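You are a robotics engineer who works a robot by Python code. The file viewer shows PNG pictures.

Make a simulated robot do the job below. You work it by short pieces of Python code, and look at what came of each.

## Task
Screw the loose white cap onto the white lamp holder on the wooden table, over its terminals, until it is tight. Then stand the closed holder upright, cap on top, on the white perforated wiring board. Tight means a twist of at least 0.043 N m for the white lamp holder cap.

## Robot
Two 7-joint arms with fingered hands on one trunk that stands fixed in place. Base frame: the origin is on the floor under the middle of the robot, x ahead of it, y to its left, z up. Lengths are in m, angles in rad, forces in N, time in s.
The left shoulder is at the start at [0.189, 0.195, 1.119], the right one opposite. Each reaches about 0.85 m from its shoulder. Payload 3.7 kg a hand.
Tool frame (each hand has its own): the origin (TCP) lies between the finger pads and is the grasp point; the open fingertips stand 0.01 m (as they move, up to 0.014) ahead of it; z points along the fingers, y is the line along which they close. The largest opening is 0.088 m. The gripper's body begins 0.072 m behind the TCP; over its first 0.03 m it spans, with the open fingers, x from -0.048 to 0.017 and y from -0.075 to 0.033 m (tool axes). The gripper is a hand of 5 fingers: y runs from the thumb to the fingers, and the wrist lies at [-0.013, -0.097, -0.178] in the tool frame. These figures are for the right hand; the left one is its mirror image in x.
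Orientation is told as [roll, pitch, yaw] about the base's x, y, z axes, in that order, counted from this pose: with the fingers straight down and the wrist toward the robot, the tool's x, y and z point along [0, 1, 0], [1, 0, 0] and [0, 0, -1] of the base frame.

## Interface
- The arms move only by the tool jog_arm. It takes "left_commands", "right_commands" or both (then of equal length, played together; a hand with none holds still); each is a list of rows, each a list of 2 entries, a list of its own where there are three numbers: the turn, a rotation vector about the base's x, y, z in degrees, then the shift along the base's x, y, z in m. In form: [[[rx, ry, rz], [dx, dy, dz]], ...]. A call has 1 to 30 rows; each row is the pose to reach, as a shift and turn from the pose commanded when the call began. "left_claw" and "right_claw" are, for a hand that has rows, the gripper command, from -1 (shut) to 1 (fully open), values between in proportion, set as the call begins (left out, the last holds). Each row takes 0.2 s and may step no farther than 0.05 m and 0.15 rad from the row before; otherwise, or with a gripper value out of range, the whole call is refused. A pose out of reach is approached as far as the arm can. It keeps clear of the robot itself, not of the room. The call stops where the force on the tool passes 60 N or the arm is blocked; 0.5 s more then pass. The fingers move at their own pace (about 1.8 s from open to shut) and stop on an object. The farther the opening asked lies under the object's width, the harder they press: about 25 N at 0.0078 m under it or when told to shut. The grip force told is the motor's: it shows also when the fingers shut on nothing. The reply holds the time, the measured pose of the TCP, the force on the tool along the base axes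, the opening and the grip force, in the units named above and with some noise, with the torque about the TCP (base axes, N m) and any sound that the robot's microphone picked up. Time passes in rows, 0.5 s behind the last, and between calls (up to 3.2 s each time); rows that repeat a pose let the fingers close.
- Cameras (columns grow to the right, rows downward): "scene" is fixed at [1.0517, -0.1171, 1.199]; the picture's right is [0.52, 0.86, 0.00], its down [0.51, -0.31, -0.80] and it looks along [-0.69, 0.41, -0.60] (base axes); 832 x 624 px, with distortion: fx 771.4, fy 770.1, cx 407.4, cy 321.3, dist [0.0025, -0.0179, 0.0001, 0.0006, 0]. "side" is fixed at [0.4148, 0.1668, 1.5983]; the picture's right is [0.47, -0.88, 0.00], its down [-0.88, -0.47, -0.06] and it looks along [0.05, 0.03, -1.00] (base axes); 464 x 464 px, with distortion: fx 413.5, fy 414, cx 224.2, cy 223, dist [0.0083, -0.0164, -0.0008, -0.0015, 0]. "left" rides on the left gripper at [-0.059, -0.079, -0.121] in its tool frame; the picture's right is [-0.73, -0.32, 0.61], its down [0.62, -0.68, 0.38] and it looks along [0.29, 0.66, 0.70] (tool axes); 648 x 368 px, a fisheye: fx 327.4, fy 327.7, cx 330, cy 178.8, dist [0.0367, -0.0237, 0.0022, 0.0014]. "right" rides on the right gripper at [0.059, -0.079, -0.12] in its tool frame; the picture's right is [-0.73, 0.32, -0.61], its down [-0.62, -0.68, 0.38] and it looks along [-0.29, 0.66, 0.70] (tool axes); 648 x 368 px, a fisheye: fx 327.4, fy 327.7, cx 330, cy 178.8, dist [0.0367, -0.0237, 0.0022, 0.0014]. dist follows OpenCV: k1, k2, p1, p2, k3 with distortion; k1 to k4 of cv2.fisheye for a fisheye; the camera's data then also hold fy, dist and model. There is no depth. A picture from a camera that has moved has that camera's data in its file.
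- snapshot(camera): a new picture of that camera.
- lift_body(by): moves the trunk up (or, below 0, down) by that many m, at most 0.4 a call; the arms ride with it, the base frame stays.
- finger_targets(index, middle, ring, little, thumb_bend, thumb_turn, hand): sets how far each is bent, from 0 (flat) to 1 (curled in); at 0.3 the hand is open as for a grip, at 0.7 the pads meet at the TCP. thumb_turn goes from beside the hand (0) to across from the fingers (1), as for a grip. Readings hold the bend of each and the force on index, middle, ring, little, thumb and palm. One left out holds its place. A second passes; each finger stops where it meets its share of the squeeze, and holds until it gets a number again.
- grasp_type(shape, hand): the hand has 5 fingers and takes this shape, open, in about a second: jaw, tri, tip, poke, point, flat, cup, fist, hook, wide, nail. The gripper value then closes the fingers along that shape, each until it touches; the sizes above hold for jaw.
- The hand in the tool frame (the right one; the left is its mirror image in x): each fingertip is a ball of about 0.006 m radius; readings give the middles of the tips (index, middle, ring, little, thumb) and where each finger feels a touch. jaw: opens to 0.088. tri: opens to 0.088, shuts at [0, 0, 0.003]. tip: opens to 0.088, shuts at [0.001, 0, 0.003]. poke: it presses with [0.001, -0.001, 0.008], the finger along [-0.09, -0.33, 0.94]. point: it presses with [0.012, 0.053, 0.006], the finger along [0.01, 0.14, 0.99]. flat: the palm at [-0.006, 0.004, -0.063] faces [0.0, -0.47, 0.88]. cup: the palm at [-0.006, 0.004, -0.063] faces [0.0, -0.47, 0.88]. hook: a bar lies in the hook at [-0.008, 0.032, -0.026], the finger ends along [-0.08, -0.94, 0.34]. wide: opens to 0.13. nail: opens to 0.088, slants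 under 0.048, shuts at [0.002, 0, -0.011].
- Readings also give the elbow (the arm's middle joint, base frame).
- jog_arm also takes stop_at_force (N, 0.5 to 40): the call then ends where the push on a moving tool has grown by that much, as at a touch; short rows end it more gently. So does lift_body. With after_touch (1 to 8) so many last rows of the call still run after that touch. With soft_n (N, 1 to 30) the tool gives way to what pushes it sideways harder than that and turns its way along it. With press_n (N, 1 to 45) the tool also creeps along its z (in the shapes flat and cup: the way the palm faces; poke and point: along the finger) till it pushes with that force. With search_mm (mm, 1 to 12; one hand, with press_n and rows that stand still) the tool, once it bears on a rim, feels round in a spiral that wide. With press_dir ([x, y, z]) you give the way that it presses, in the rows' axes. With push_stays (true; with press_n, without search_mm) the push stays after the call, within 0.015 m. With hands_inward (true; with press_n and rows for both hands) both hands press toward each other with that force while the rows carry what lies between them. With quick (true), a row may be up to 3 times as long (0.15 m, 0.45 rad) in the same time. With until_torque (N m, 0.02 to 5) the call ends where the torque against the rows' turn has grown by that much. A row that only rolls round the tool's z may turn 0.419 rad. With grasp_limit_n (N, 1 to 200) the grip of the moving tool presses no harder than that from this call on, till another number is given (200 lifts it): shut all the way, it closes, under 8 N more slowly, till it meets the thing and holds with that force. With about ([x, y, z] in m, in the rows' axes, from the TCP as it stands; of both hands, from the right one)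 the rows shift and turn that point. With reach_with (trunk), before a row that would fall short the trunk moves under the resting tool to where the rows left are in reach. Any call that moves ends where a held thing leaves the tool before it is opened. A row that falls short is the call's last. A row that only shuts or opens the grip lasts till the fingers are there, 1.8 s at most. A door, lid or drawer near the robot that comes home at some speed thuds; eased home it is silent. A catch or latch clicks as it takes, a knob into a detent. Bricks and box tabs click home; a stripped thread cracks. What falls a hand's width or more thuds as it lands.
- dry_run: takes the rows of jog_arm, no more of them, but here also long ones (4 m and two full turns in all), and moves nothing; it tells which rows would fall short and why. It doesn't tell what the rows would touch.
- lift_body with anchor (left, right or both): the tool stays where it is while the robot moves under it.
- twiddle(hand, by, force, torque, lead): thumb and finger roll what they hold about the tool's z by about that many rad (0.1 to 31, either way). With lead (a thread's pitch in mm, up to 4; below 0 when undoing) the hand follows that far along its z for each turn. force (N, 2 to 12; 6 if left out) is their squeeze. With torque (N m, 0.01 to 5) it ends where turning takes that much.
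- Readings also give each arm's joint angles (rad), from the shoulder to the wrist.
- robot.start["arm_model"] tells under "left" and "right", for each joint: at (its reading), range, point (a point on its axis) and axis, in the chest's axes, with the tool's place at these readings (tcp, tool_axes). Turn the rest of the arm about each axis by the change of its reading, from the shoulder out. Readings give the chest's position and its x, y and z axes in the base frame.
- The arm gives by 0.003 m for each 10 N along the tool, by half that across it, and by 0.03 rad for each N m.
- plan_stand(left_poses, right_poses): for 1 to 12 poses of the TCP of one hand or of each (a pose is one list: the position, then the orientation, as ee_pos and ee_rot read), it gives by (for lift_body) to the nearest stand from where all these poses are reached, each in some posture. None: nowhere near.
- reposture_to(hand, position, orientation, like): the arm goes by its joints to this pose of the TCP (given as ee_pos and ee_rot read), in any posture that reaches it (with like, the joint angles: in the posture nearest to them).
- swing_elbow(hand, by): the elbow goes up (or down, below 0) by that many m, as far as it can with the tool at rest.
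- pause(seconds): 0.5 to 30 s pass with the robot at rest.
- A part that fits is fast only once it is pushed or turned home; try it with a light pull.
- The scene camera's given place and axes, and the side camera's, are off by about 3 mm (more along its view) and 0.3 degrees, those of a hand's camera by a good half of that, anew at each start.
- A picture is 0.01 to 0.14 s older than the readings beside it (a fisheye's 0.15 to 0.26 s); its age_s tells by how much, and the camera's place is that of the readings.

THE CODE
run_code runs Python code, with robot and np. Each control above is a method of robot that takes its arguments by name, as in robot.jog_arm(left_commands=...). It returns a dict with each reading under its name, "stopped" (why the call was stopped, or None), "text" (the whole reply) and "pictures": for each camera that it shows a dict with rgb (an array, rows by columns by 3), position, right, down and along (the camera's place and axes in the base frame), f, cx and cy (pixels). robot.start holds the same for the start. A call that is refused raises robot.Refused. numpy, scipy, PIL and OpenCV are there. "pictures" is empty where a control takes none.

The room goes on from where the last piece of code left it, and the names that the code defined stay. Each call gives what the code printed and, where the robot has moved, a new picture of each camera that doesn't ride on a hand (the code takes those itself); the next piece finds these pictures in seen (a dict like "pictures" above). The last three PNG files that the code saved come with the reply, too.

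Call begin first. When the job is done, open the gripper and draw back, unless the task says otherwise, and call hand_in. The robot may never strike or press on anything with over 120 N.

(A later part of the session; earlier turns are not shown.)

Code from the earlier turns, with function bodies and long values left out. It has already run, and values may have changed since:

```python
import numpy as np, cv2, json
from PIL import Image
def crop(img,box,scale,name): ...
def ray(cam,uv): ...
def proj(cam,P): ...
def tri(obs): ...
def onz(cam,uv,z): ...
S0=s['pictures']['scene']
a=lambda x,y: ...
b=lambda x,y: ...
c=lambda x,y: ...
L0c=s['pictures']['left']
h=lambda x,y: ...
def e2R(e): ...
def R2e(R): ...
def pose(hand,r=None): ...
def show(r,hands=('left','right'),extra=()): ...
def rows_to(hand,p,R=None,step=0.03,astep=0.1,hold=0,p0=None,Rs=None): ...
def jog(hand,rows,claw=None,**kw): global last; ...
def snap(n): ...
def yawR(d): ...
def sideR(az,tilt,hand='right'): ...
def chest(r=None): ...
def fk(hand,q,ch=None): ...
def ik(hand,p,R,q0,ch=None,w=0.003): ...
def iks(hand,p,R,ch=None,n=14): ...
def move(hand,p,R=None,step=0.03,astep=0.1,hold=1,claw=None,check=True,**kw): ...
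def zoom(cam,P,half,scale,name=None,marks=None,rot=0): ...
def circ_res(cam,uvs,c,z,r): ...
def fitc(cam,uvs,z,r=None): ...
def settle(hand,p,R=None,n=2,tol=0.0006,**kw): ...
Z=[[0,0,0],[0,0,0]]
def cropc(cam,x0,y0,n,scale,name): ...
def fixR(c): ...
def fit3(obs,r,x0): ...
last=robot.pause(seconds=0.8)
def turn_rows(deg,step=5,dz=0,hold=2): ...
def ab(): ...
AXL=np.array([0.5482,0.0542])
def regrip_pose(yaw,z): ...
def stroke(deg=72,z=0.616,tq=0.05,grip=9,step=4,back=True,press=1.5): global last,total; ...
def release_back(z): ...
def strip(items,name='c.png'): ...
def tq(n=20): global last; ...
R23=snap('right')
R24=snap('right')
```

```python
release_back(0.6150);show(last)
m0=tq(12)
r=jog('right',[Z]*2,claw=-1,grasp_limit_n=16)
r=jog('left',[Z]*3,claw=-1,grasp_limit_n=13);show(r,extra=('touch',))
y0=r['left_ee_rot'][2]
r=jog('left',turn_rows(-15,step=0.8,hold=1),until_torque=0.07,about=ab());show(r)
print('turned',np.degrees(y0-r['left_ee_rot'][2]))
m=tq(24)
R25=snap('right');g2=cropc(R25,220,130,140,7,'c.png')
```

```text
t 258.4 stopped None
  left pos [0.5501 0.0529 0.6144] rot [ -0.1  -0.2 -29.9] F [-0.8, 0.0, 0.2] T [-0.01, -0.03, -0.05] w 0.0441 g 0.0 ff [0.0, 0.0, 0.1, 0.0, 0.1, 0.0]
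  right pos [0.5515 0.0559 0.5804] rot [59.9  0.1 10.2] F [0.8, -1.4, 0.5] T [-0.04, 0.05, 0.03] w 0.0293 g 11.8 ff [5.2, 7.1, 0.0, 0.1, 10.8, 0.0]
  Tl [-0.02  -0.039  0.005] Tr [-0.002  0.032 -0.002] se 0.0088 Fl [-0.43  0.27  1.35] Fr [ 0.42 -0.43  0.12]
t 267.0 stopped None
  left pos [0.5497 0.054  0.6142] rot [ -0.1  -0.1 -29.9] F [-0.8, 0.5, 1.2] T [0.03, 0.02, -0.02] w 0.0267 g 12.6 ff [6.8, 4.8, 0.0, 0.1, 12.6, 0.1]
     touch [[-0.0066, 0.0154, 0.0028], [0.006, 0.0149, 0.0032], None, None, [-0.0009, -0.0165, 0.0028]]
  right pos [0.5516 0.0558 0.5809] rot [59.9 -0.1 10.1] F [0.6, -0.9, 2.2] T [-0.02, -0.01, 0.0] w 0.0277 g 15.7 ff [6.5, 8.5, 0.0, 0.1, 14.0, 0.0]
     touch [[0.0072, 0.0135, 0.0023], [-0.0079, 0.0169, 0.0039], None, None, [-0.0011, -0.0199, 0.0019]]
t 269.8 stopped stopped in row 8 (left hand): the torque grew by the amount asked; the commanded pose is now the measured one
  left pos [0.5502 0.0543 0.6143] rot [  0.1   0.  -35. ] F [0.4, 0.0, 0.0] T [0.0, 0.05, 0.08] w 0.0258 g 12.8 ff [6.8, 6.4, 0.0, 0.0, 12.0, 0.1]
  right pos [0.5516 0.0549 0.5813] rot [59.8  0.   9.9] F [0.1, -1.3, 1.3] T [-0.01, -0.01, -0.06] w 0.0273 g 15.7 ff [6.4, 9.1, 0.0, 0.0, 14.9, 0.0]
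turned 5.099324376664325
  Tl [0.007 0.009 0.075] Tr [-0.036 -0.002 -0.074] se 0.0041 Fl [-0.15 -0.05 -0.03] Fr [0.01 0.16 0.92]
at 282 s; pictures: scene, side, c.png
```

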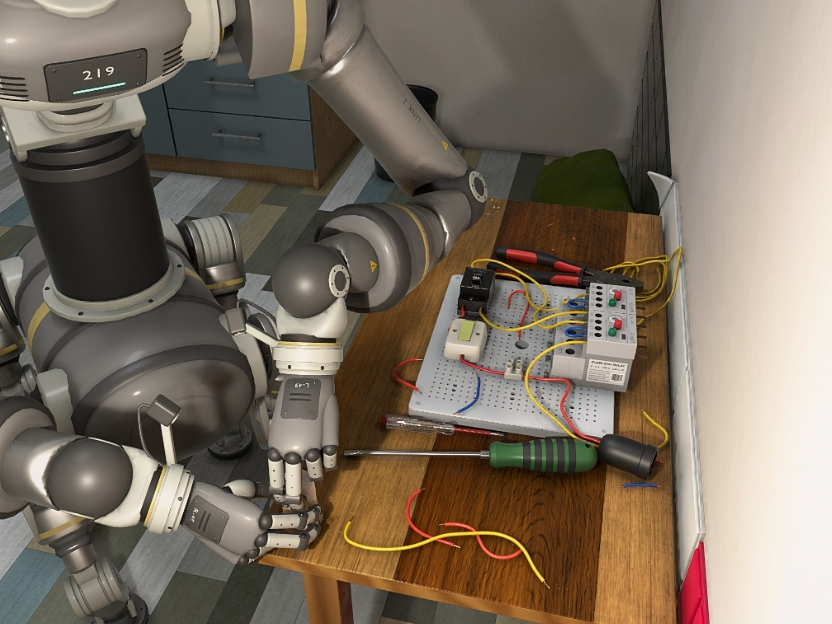

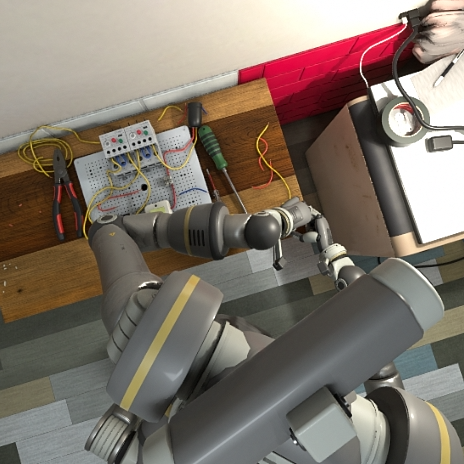

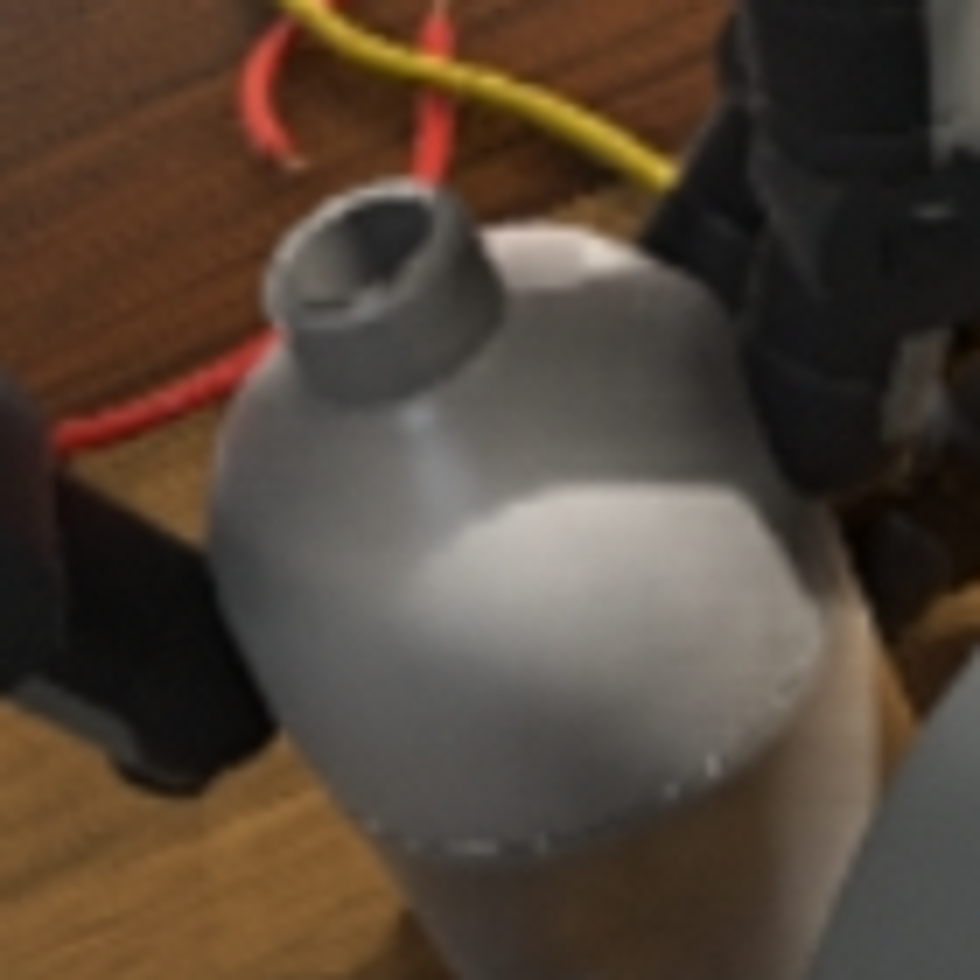

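```python
r=jog('right',[Z]*3,claw=0.55);show(r)
p,R=pose('right');back=-np.r_[R[:2,2]/np.linalg.norm(R[:2,2]),0]
move('right',p+0.04*back+[0,0,0.008],None,step=0.005,hold=0,stop_at_force=4)
move('right',p+0.09*back+[0,0,0.05],None,step=0.015,hold=0)
move('right',[0.56,-0.07,0.70],None,step=0.02,hold=2)
show(last)
def topview(cam,x0,x1,y0,y1,z,ppm=4000):
    xs=np.arange(x1,x0,-1/ppm);ys=np.arange(y1,y0,-1/ppm)
    X,Y=np.meshgrid(xs,ys,indexing='ij')
    uv=proj(cam,np.stack([X.ravel(),Y.ravel(),np.full(X.size,z)],1)).astype(np.float32).reshape(*X.shape,2)
    im=cv2.remap(cam['rgb'],uv[...,0],uv[...,1],cv2.INTER_CUBIC)
    for x in np.arange(np.ceil(x0*50)/50,x1,0.02):
        v=int((x1-x)*ppm);cv2.line(im,(0,v),(15,v),(0,255,0),1);cv2.putText(im,'%.2f'%x,(18,v+5),0,0.5,(0,255,0),1)
    for y in np.arange(np.ceil(y0*50)/50,y1,0.02):
        u=int((y1-y)*ppm);cv2.line(im,(u,0),(u,15),(0,255,0),1);cv2.putText(im,'%.2f'%y,(u-18,30),0,0.5,(0,255,0),1)
    return im
Image.fromarray(topview(L0c,0.38,0.64,0.2,0.46,0.574)).save('a.png')
Image.fromarray(topview(S0,0.38,0.64,0.2,0.46,0.569)).save('b.png')
R26=snap('right');zoom(R26,np.r_[AXL,0.595],64,8,'c.png');
```

```text
t 284.0 stopped None
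  left pos [0.5502 0.0543 0.6142] rot [  0.1  -0.1 -35.2] F [-0.3, -0.1, -0.2] T [0.02, 0.01, -0.03] w 0.0262 g 12.9 ff [6.7, 5.6, 0.1, 0.1, 12.0, 0.0]
  right pos [0.5516 0.055  0.5812] rot [59.8 -0.1 10. ] F [0.2, -0.8, 0.0] T [0.02, -0.01, -0.02] w 0.0683 g 0.0 ff [0.1, 0.0, 0.1, 0.0, 0.0, 0.0]
t 286.3 stopped None
  right pos [0.5595 0.0157 0.589 ] rot [59.8 -0.1 10. ] F [0.6, 0.3, 0.1] T [0.03, 0.0, 0.02] w 0.0683 g 0.1 ff [0.1, 0.0, 0.1, 0.1, 0.1, 0.0]
t 287.7 stopped None
  right pos [ 0.5673 -0.0343  0.6326] rot [59.8 -0.1 10. ] F [0.1, -0.6, 0.5] T [0.0, -0.03, -0.02] w 0.0683 g 0.1 ff [0.1, 0.0, 0.0, 0.0, 0.0, 0.1]
t 289.0 stopped None
  right pos [ 0.5585 -0.0701  0.6985] rot [59.8  0.1 10. ] F [0.5, 0.4, 0.9] T [-0.02, -0.02, 0.02] w 0.0683 g 0.0 ff [0.0, 0.0, 0.1, 0.0, 0.1, 0.1]
t 289.0 stopped None
  left pos [0.5501 0.0543 0.6142] rot [  0.1  -0.1 -35.2] F [0.1, 0.9, -0.2] T [-0.02, 0.01, 0.04] w 0.0261 g 13.0 ff [7.1, 5.4, 0.0, 0.0, 12.1, 0.1]
  right pos [ 0.5585 -0.0701  0.6985] rot [59.8  0.1 10. ] F [0.5, 0.4, 0.9] T [-0.02, -0.02, 0.02] w 0.0683 g 0.0 ff [0.0, 0.0, 0.1, 0.0, 0.1, 0.1]
zoom origin 179 223 scale 8
at 289 s; pictures: scene, side, a.png, b.png, c.png
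```

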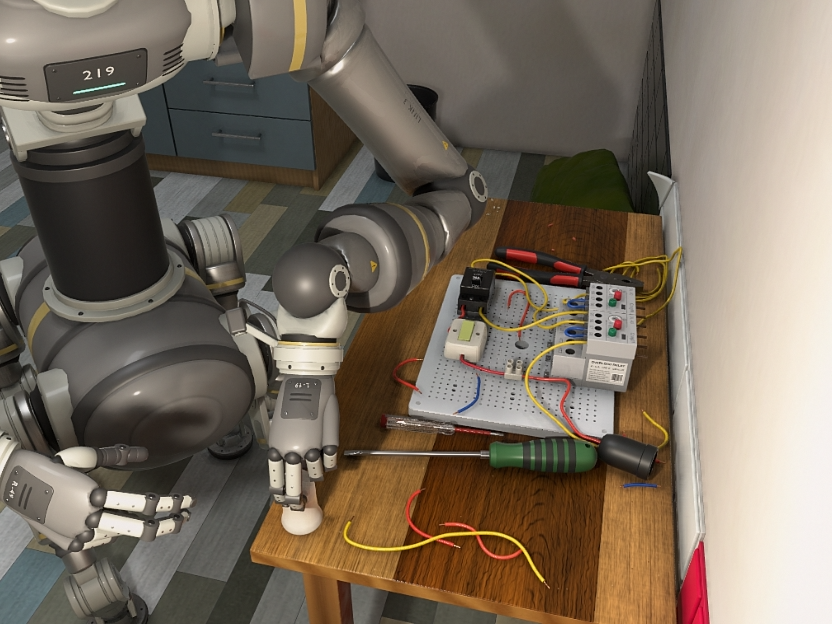

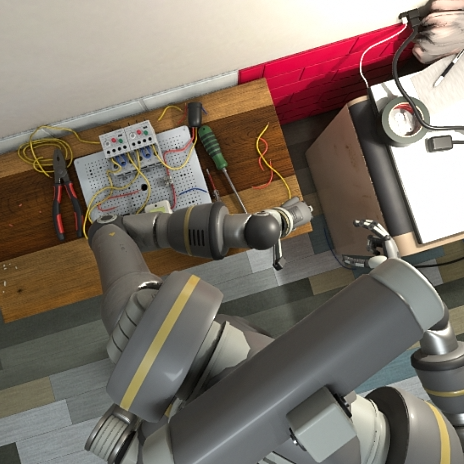

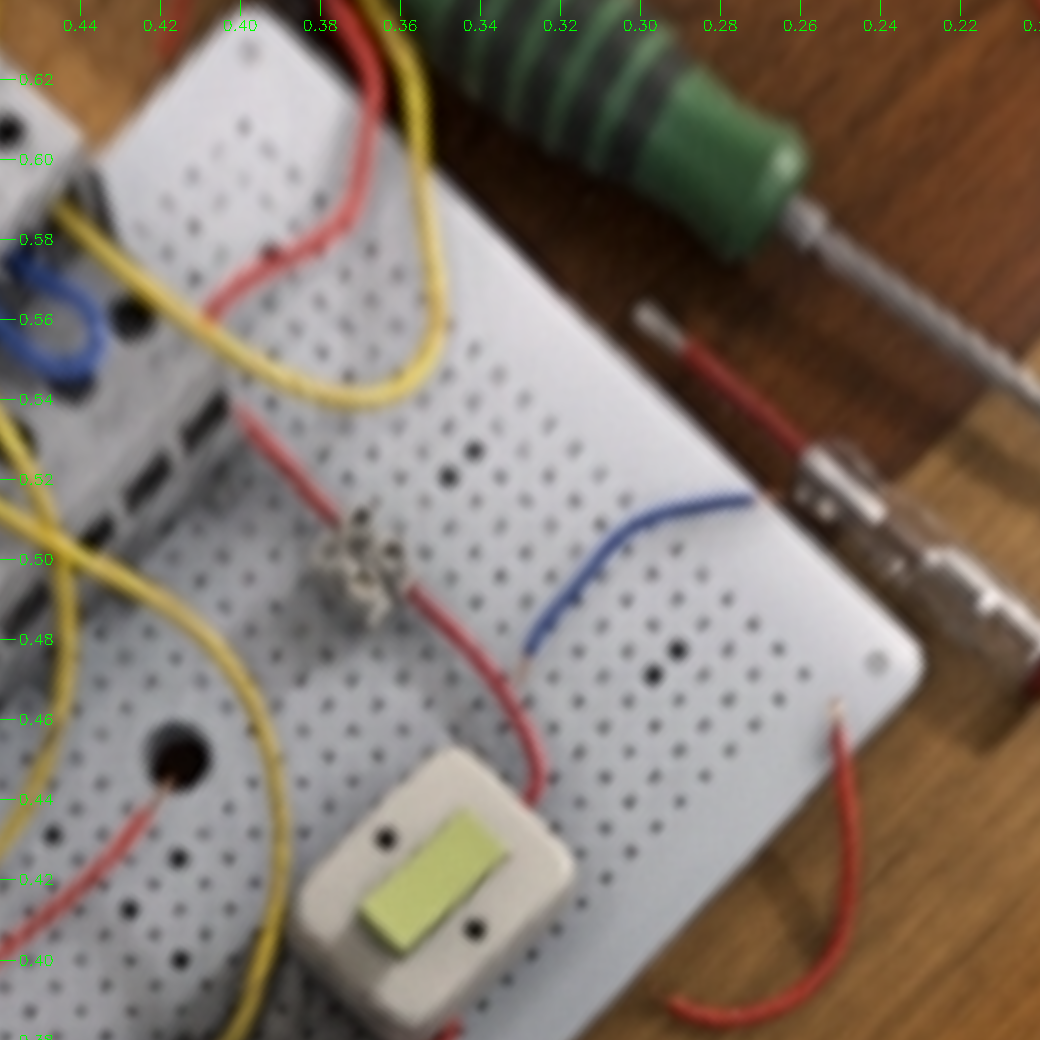

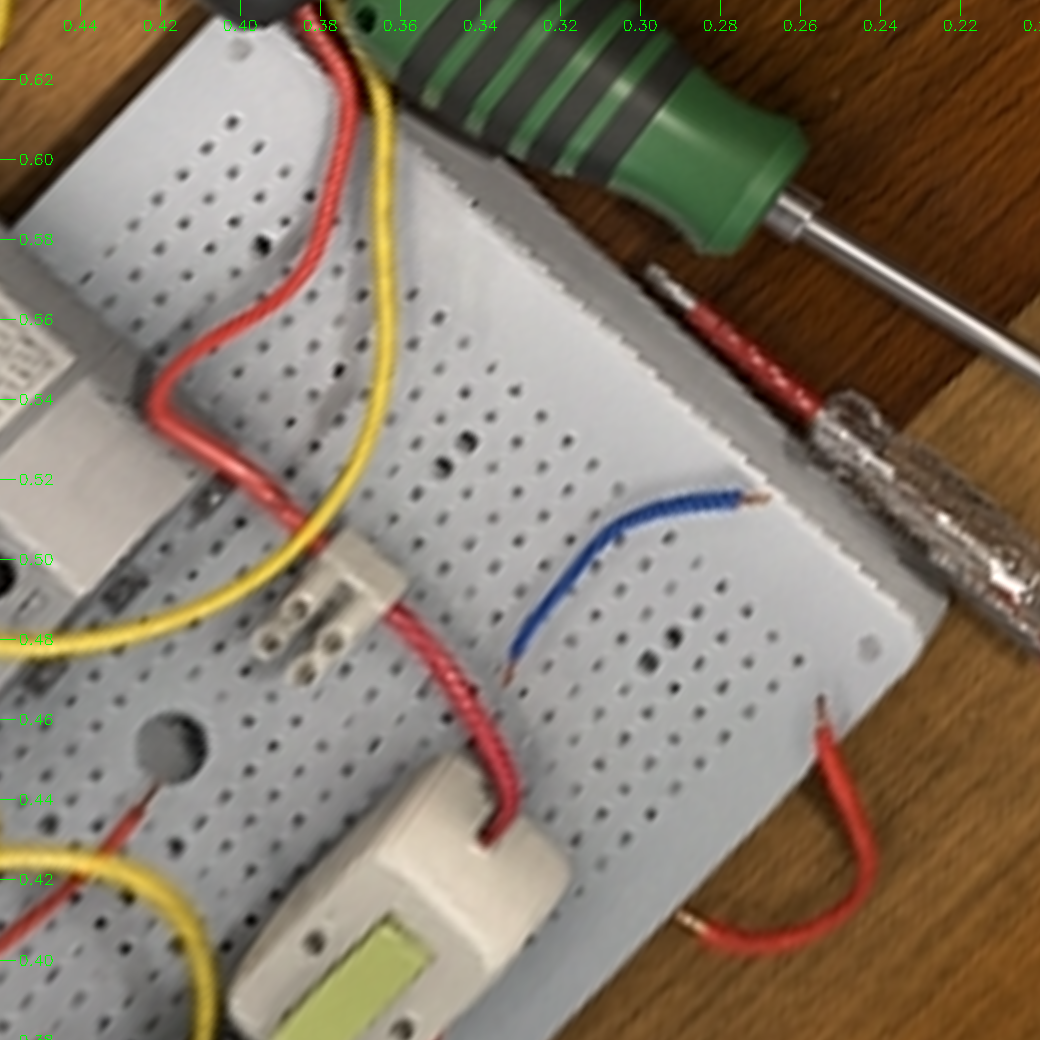

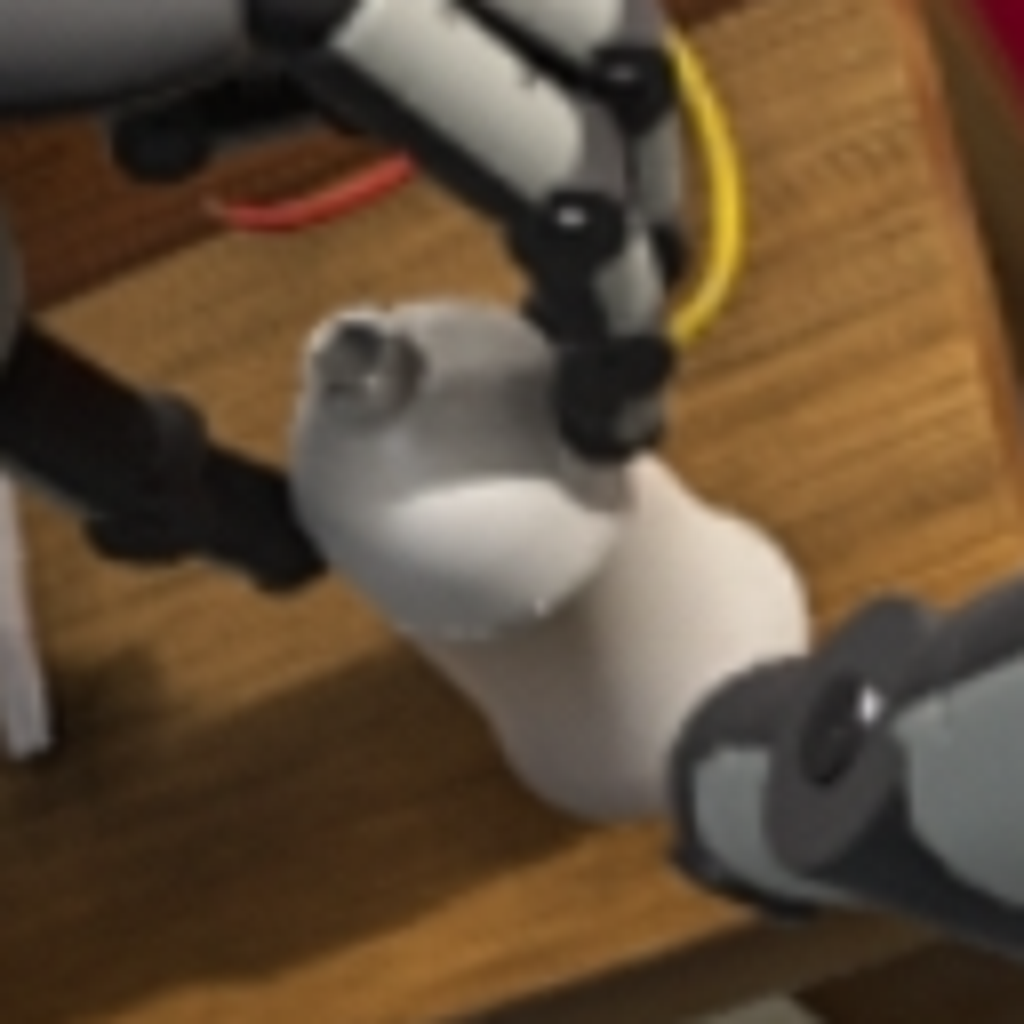

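```python
r=jog('left',[Z]*3,claw=0.0);show(r,('left',))
L27=snap('left');R27=snap('right')
r=jog('left',[[[0,0,0],[-0.0008,0,-0.002]]]*3);show(r,('left',))
r=jog('left',[Z]*3,claw=-1,grasp_limit_n=9);show(r,('left',),extra=('touch','mean force'))
zpick=pose('left')[0][2]
L28=snap('left')
p=pose('left')[0]
move('left',p+[0,0.005,0.055],None,step=0.007,hold=3)
L29=snap('left')
cropc(L27,281,160,160,6,'a.png');cropc(L28,281,160,160,6,'b.png');cropc(L29,281,160,160,6,'c.png');
```

```text
t 290.8 stopped None
  left pos [0.5502 0.0542 0.6143] rot [  0.1  -0.1 -35.2] F [0.5, -0.4, -0.1] T [-0.02, 0.0, -0.01] w 0.0445 g 0.0 ff [0.0, 0.2, 0.1, 0.0, 0.0, 0.1]
t 291.5 stopped None
  left pos [0.5492 0.0534 0.6125] rot [  0.1  -0.1 -35.2] F [-0.1, -0.9, -0.2] T [0.01, -0.06, 0.02] w 0.0445 g 0.1 ff [0.0, 0.0, 0.0, 0.0, 0.0, 0.0]
t 293.3 stopped None
  left pos [0.5493 0.0534 0.6125] rot [  0.1  -0.1 -35.2] F [0.1, -0.3, -0.7] T [0.02, -0.01, -0.01] w 0.0287 g 9.3 ff [4.4, 3.6, 0.0, 0.1, 7.9, 0.1]
     touch [[-0.0071, 0.0155, 0.0027], [0.0059, 0.015, 0.0033], None, None, [-0.0006, -0.0167, 0.0027]]
     mean force [0.06, 0.19, 0.1]
t 295.6 stopped None
  left pos [0.5491 0.0589 0.6686] rot [  0.1  -0.2 -35.2] F [0.7, 0.0, -0.2] T [-0.06, 0.0, 0.02] w 0.0288 g 8.8 ff [4.5, 3.5, 0.0, 0.0, 7.9, 0.0]
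at 296 s; pictures: scene, side, a.png, b.png, c.png
```

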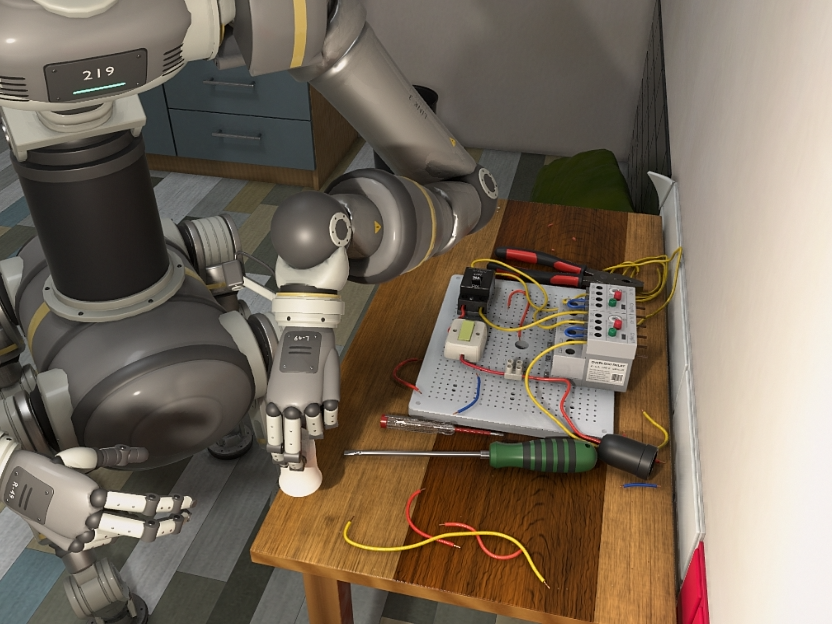

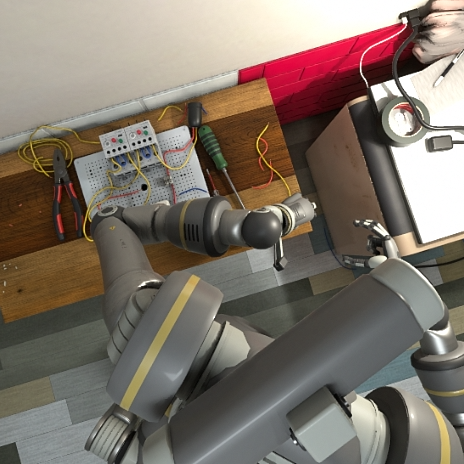

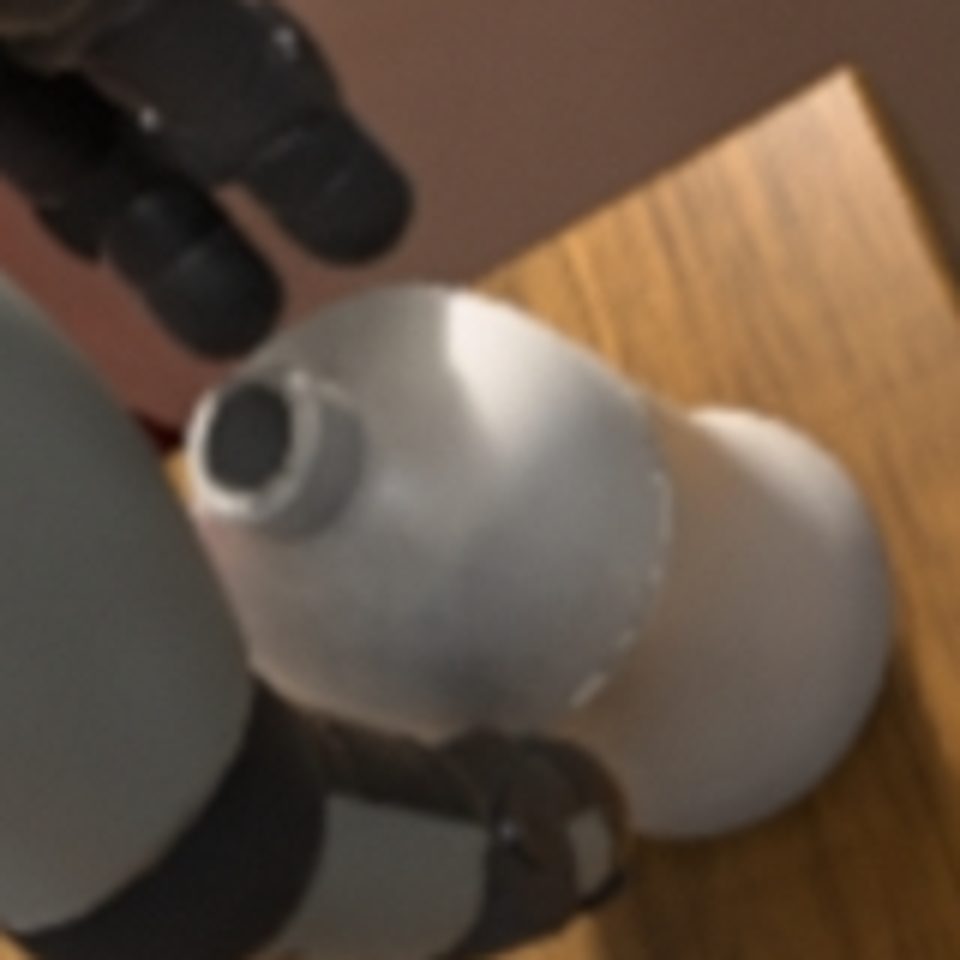

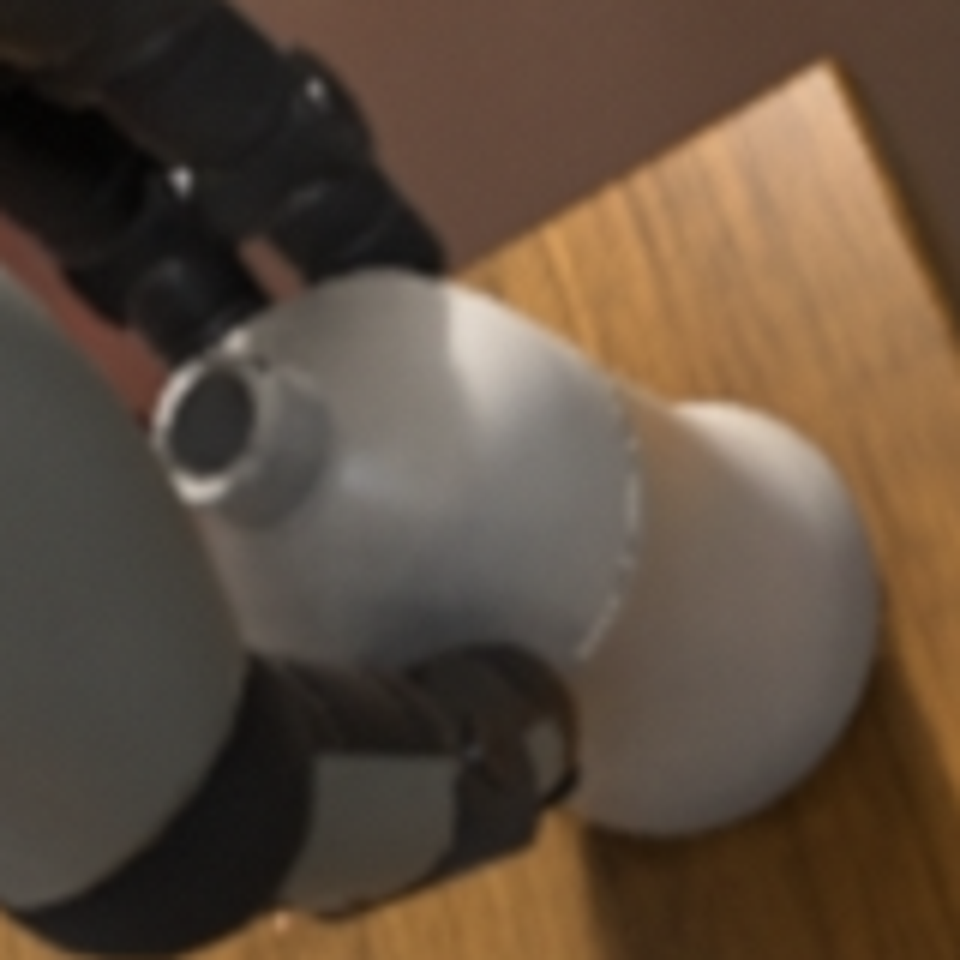

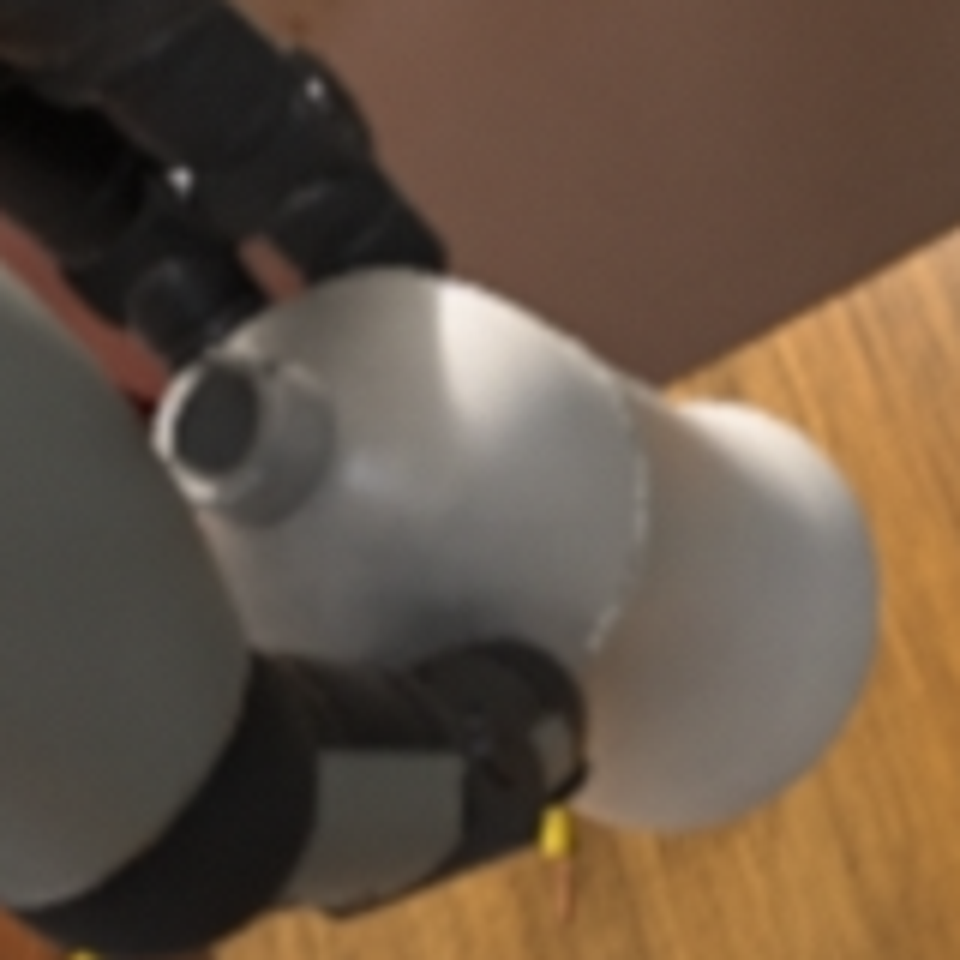

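```python
last=robot.lift_body(by=0.05);show(last)
B=np.array([0.472,0.287])
move('left',[0.53,0.17,0.675],yawR(-35),step=0.015,hold=0)
move('left',[B[0],B[1],0.66],yawR(-35),step=0.015,hold=4)
show(last,('left',),extra=('joint angles','elbow'))
L30=snap('left');S30=snap('scene');p=pose('left')[0]
ring=lambda c,z,r:np.array([[c[0]+r*np.cos(t),c[1]+r*np.sin(t),z] for t in np.linspace(0,2*np.pi,60)])
zoom(L30,np.r_[B,0.585],110,4,'a.png',marks=ring(p[:2],0.574,0.0215));zoom(S30,np.r_[B,0.6],100,5,'b.png',marks=ring(p[:2],0.569,0.0215));
```

```text
t 296.9 stopped None
  left pos [0.5495 0.059  0.7164] rot [ -0.2   0.1 -35.2] F [0.1, -0.3, -0.5] T [-0.04, 0.0, 0.01] w 0.0288 g 9.0 ff [4.4, 3.9, 0.0, 0.0, 7.9, 0.0]
  right pos [ 0.5586 -0.068   0.7477] rot [59.9 -0.1 10. ] F [-0.6, -0.2, 0.3] T [0.0, 0.01, -0.01] w 0.0683 g 0.1 ff [0.0, 0.1, 0.0, 0.0, 0.1, 0.0]
t 299.5 stopped None
  left pos [0.5304 0.1697 0.6766] rot [  0.3  -0.1 -34.9] F [0.3, 0.7, -0.3] T [-0.02, -0.03, -0.03] w 0.027 g 8.7 ff [4.6, 3.4, 0.0, 0.0, 7.7, 0.1]
t 302.1 stopped None
  left pos [0.4719 0.2869 0.6585] rot [  0.3   0.1 -34.9] F [0.0, -0.4, -1.3] T [0.0, 0.05, 0.0] w 0.027 g 8.7 ff [4.2, 3.7, 0.1, 0.0, 7.7, 0.1]
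t 302.1 stopped None
  left pos [0.4719 0.2869 0.6585] rot [  0.3   0.1 -34.9] F [0.0, -0.4, -1.3] T [0.0, 0.05, 0.0] w 0.027 g 8.7 ff [4.2, 3.7, 0.1, 0.0, 7.7, 0.1]
     joint angles [-0.201, 1.323, 0.068, 2.274, 0.663, -0.48, 0.29]
     elbow [0.1876, 0.5196, 0.9885]
zoom origin 295 158 scale 4
zoom origin 347 268 scale 5
at 302 s; pictures: scene, side, a.png, b.png
```

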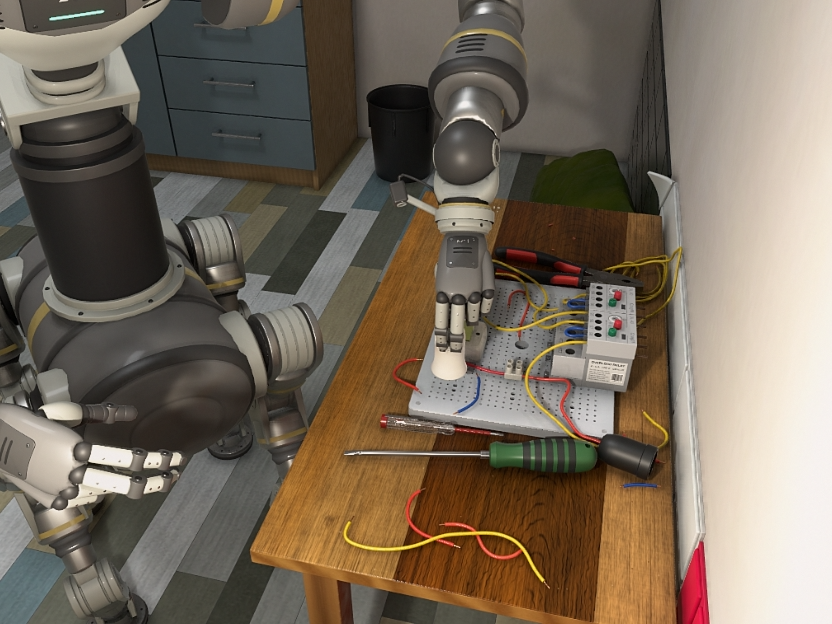

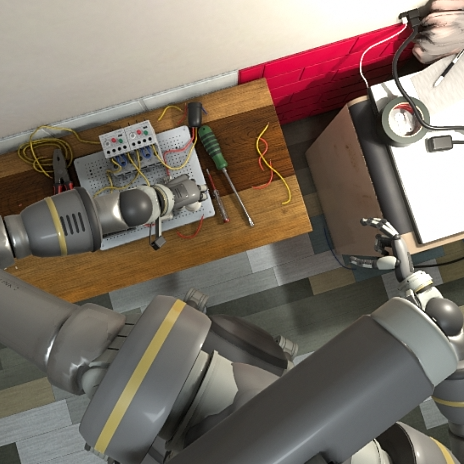

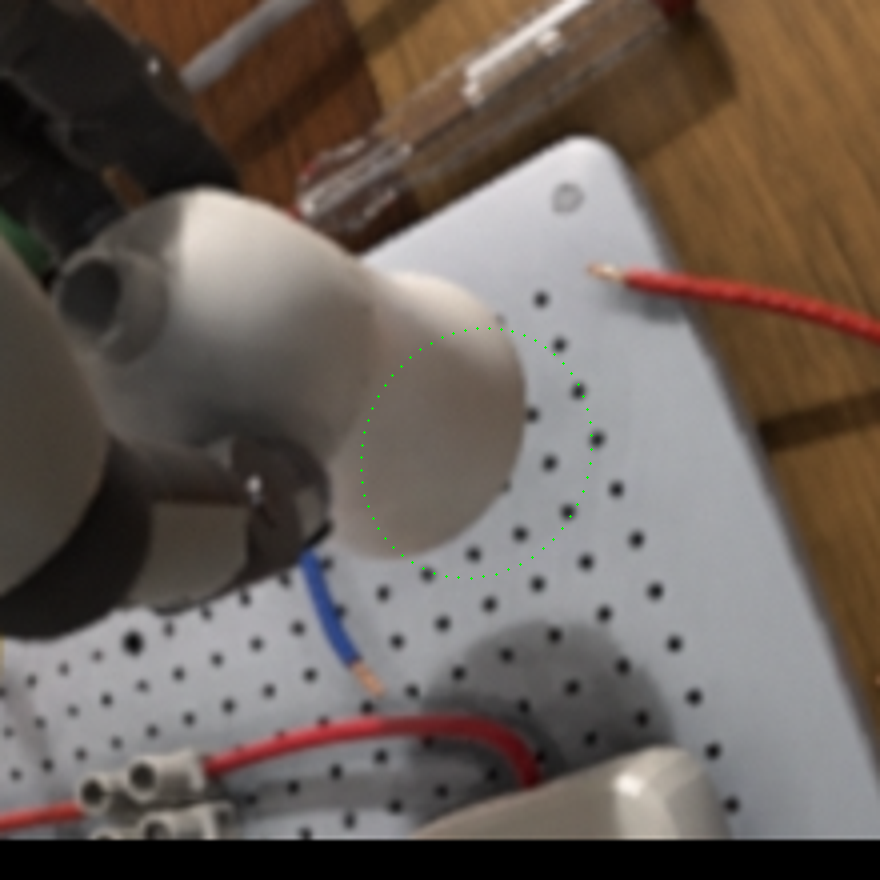

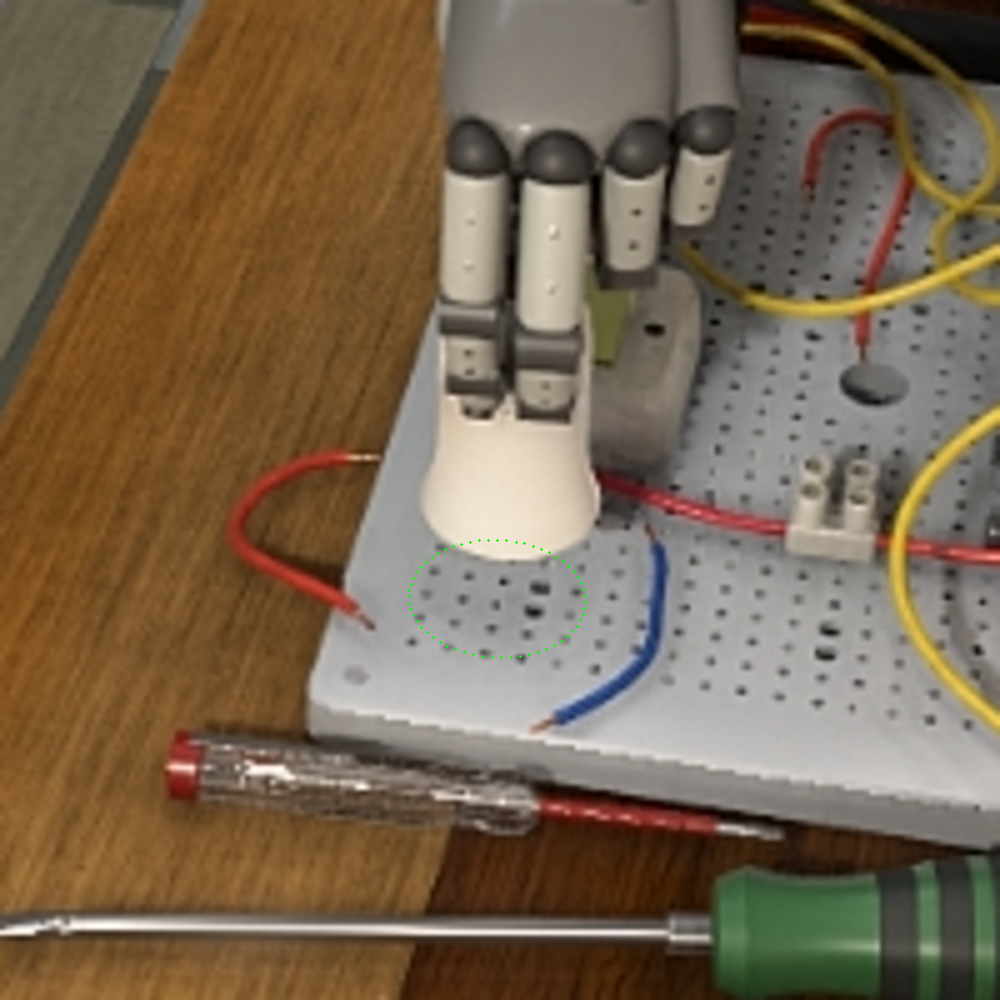

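```python
cropc(L30,281,160,160,6,'a.png')
move('left',[0.4725,0.2875,0.638],yawR(-35),step=0.005,hold=2,stop_at_force=2.5)
r=jog('left',[[[0,0,0],[0,0,-0.001*i]] for i in range(1,21)],stop_at_force=2.5);show(r,('left',))
last=robot.pause(seconds=0.8);show(last,('left',),extra=('mean force',))
L31=snap('left');cropc(L31,281,160,160,6,'b.png');zoom(snap('scene'),np.r_[B,0.6],64,8,'c.png');
```

```text
t 303.7 stopped None
  left pos [0.4723 0.2874 0.639 ] rot [ -0.1  -0.1 -35. ] F [-0.1, -0.6, -1.1] T [0.0, 0.0, -0.01] w 0.027 g 9.1 ff [4.2, 3.7, 0.1, 0.0, 7.6, 0.0]
t 307.4 stopped stopped in row 16 (left hand): the force on the tool changed by as much as was asked; the commanded pose now lies on the row's line, as far along as the tool got
  left pos [0.4733 0.2881 0.6258] rot [ -0.1  -0.1 -35. ] F [-0.8, -0.8, 0.6] T [0.03, 0.02, 0.02] w 0.0279 g 8.9 ff [4.4, 4.0, 0.0, 0.1, 8.2, 0.1]
t 308.2 stopped None
  left pos [0.4733 0.2881 0.6259] rot [ -0.1  -0.1 -35. ] F [0.3, 0.1, 1.4] T [-0.02, -0.03, 0.02] w 0.0279 g 9.4 ff [4.4, 4.0, 0.0, 0.1, 8.3, 0.0]
     mean force [-0.15, -0.04, 1.2]
zoom origin 383 304 scale 8
at 308 s; pictures: scene, side, a.png, b.png, c.png
```

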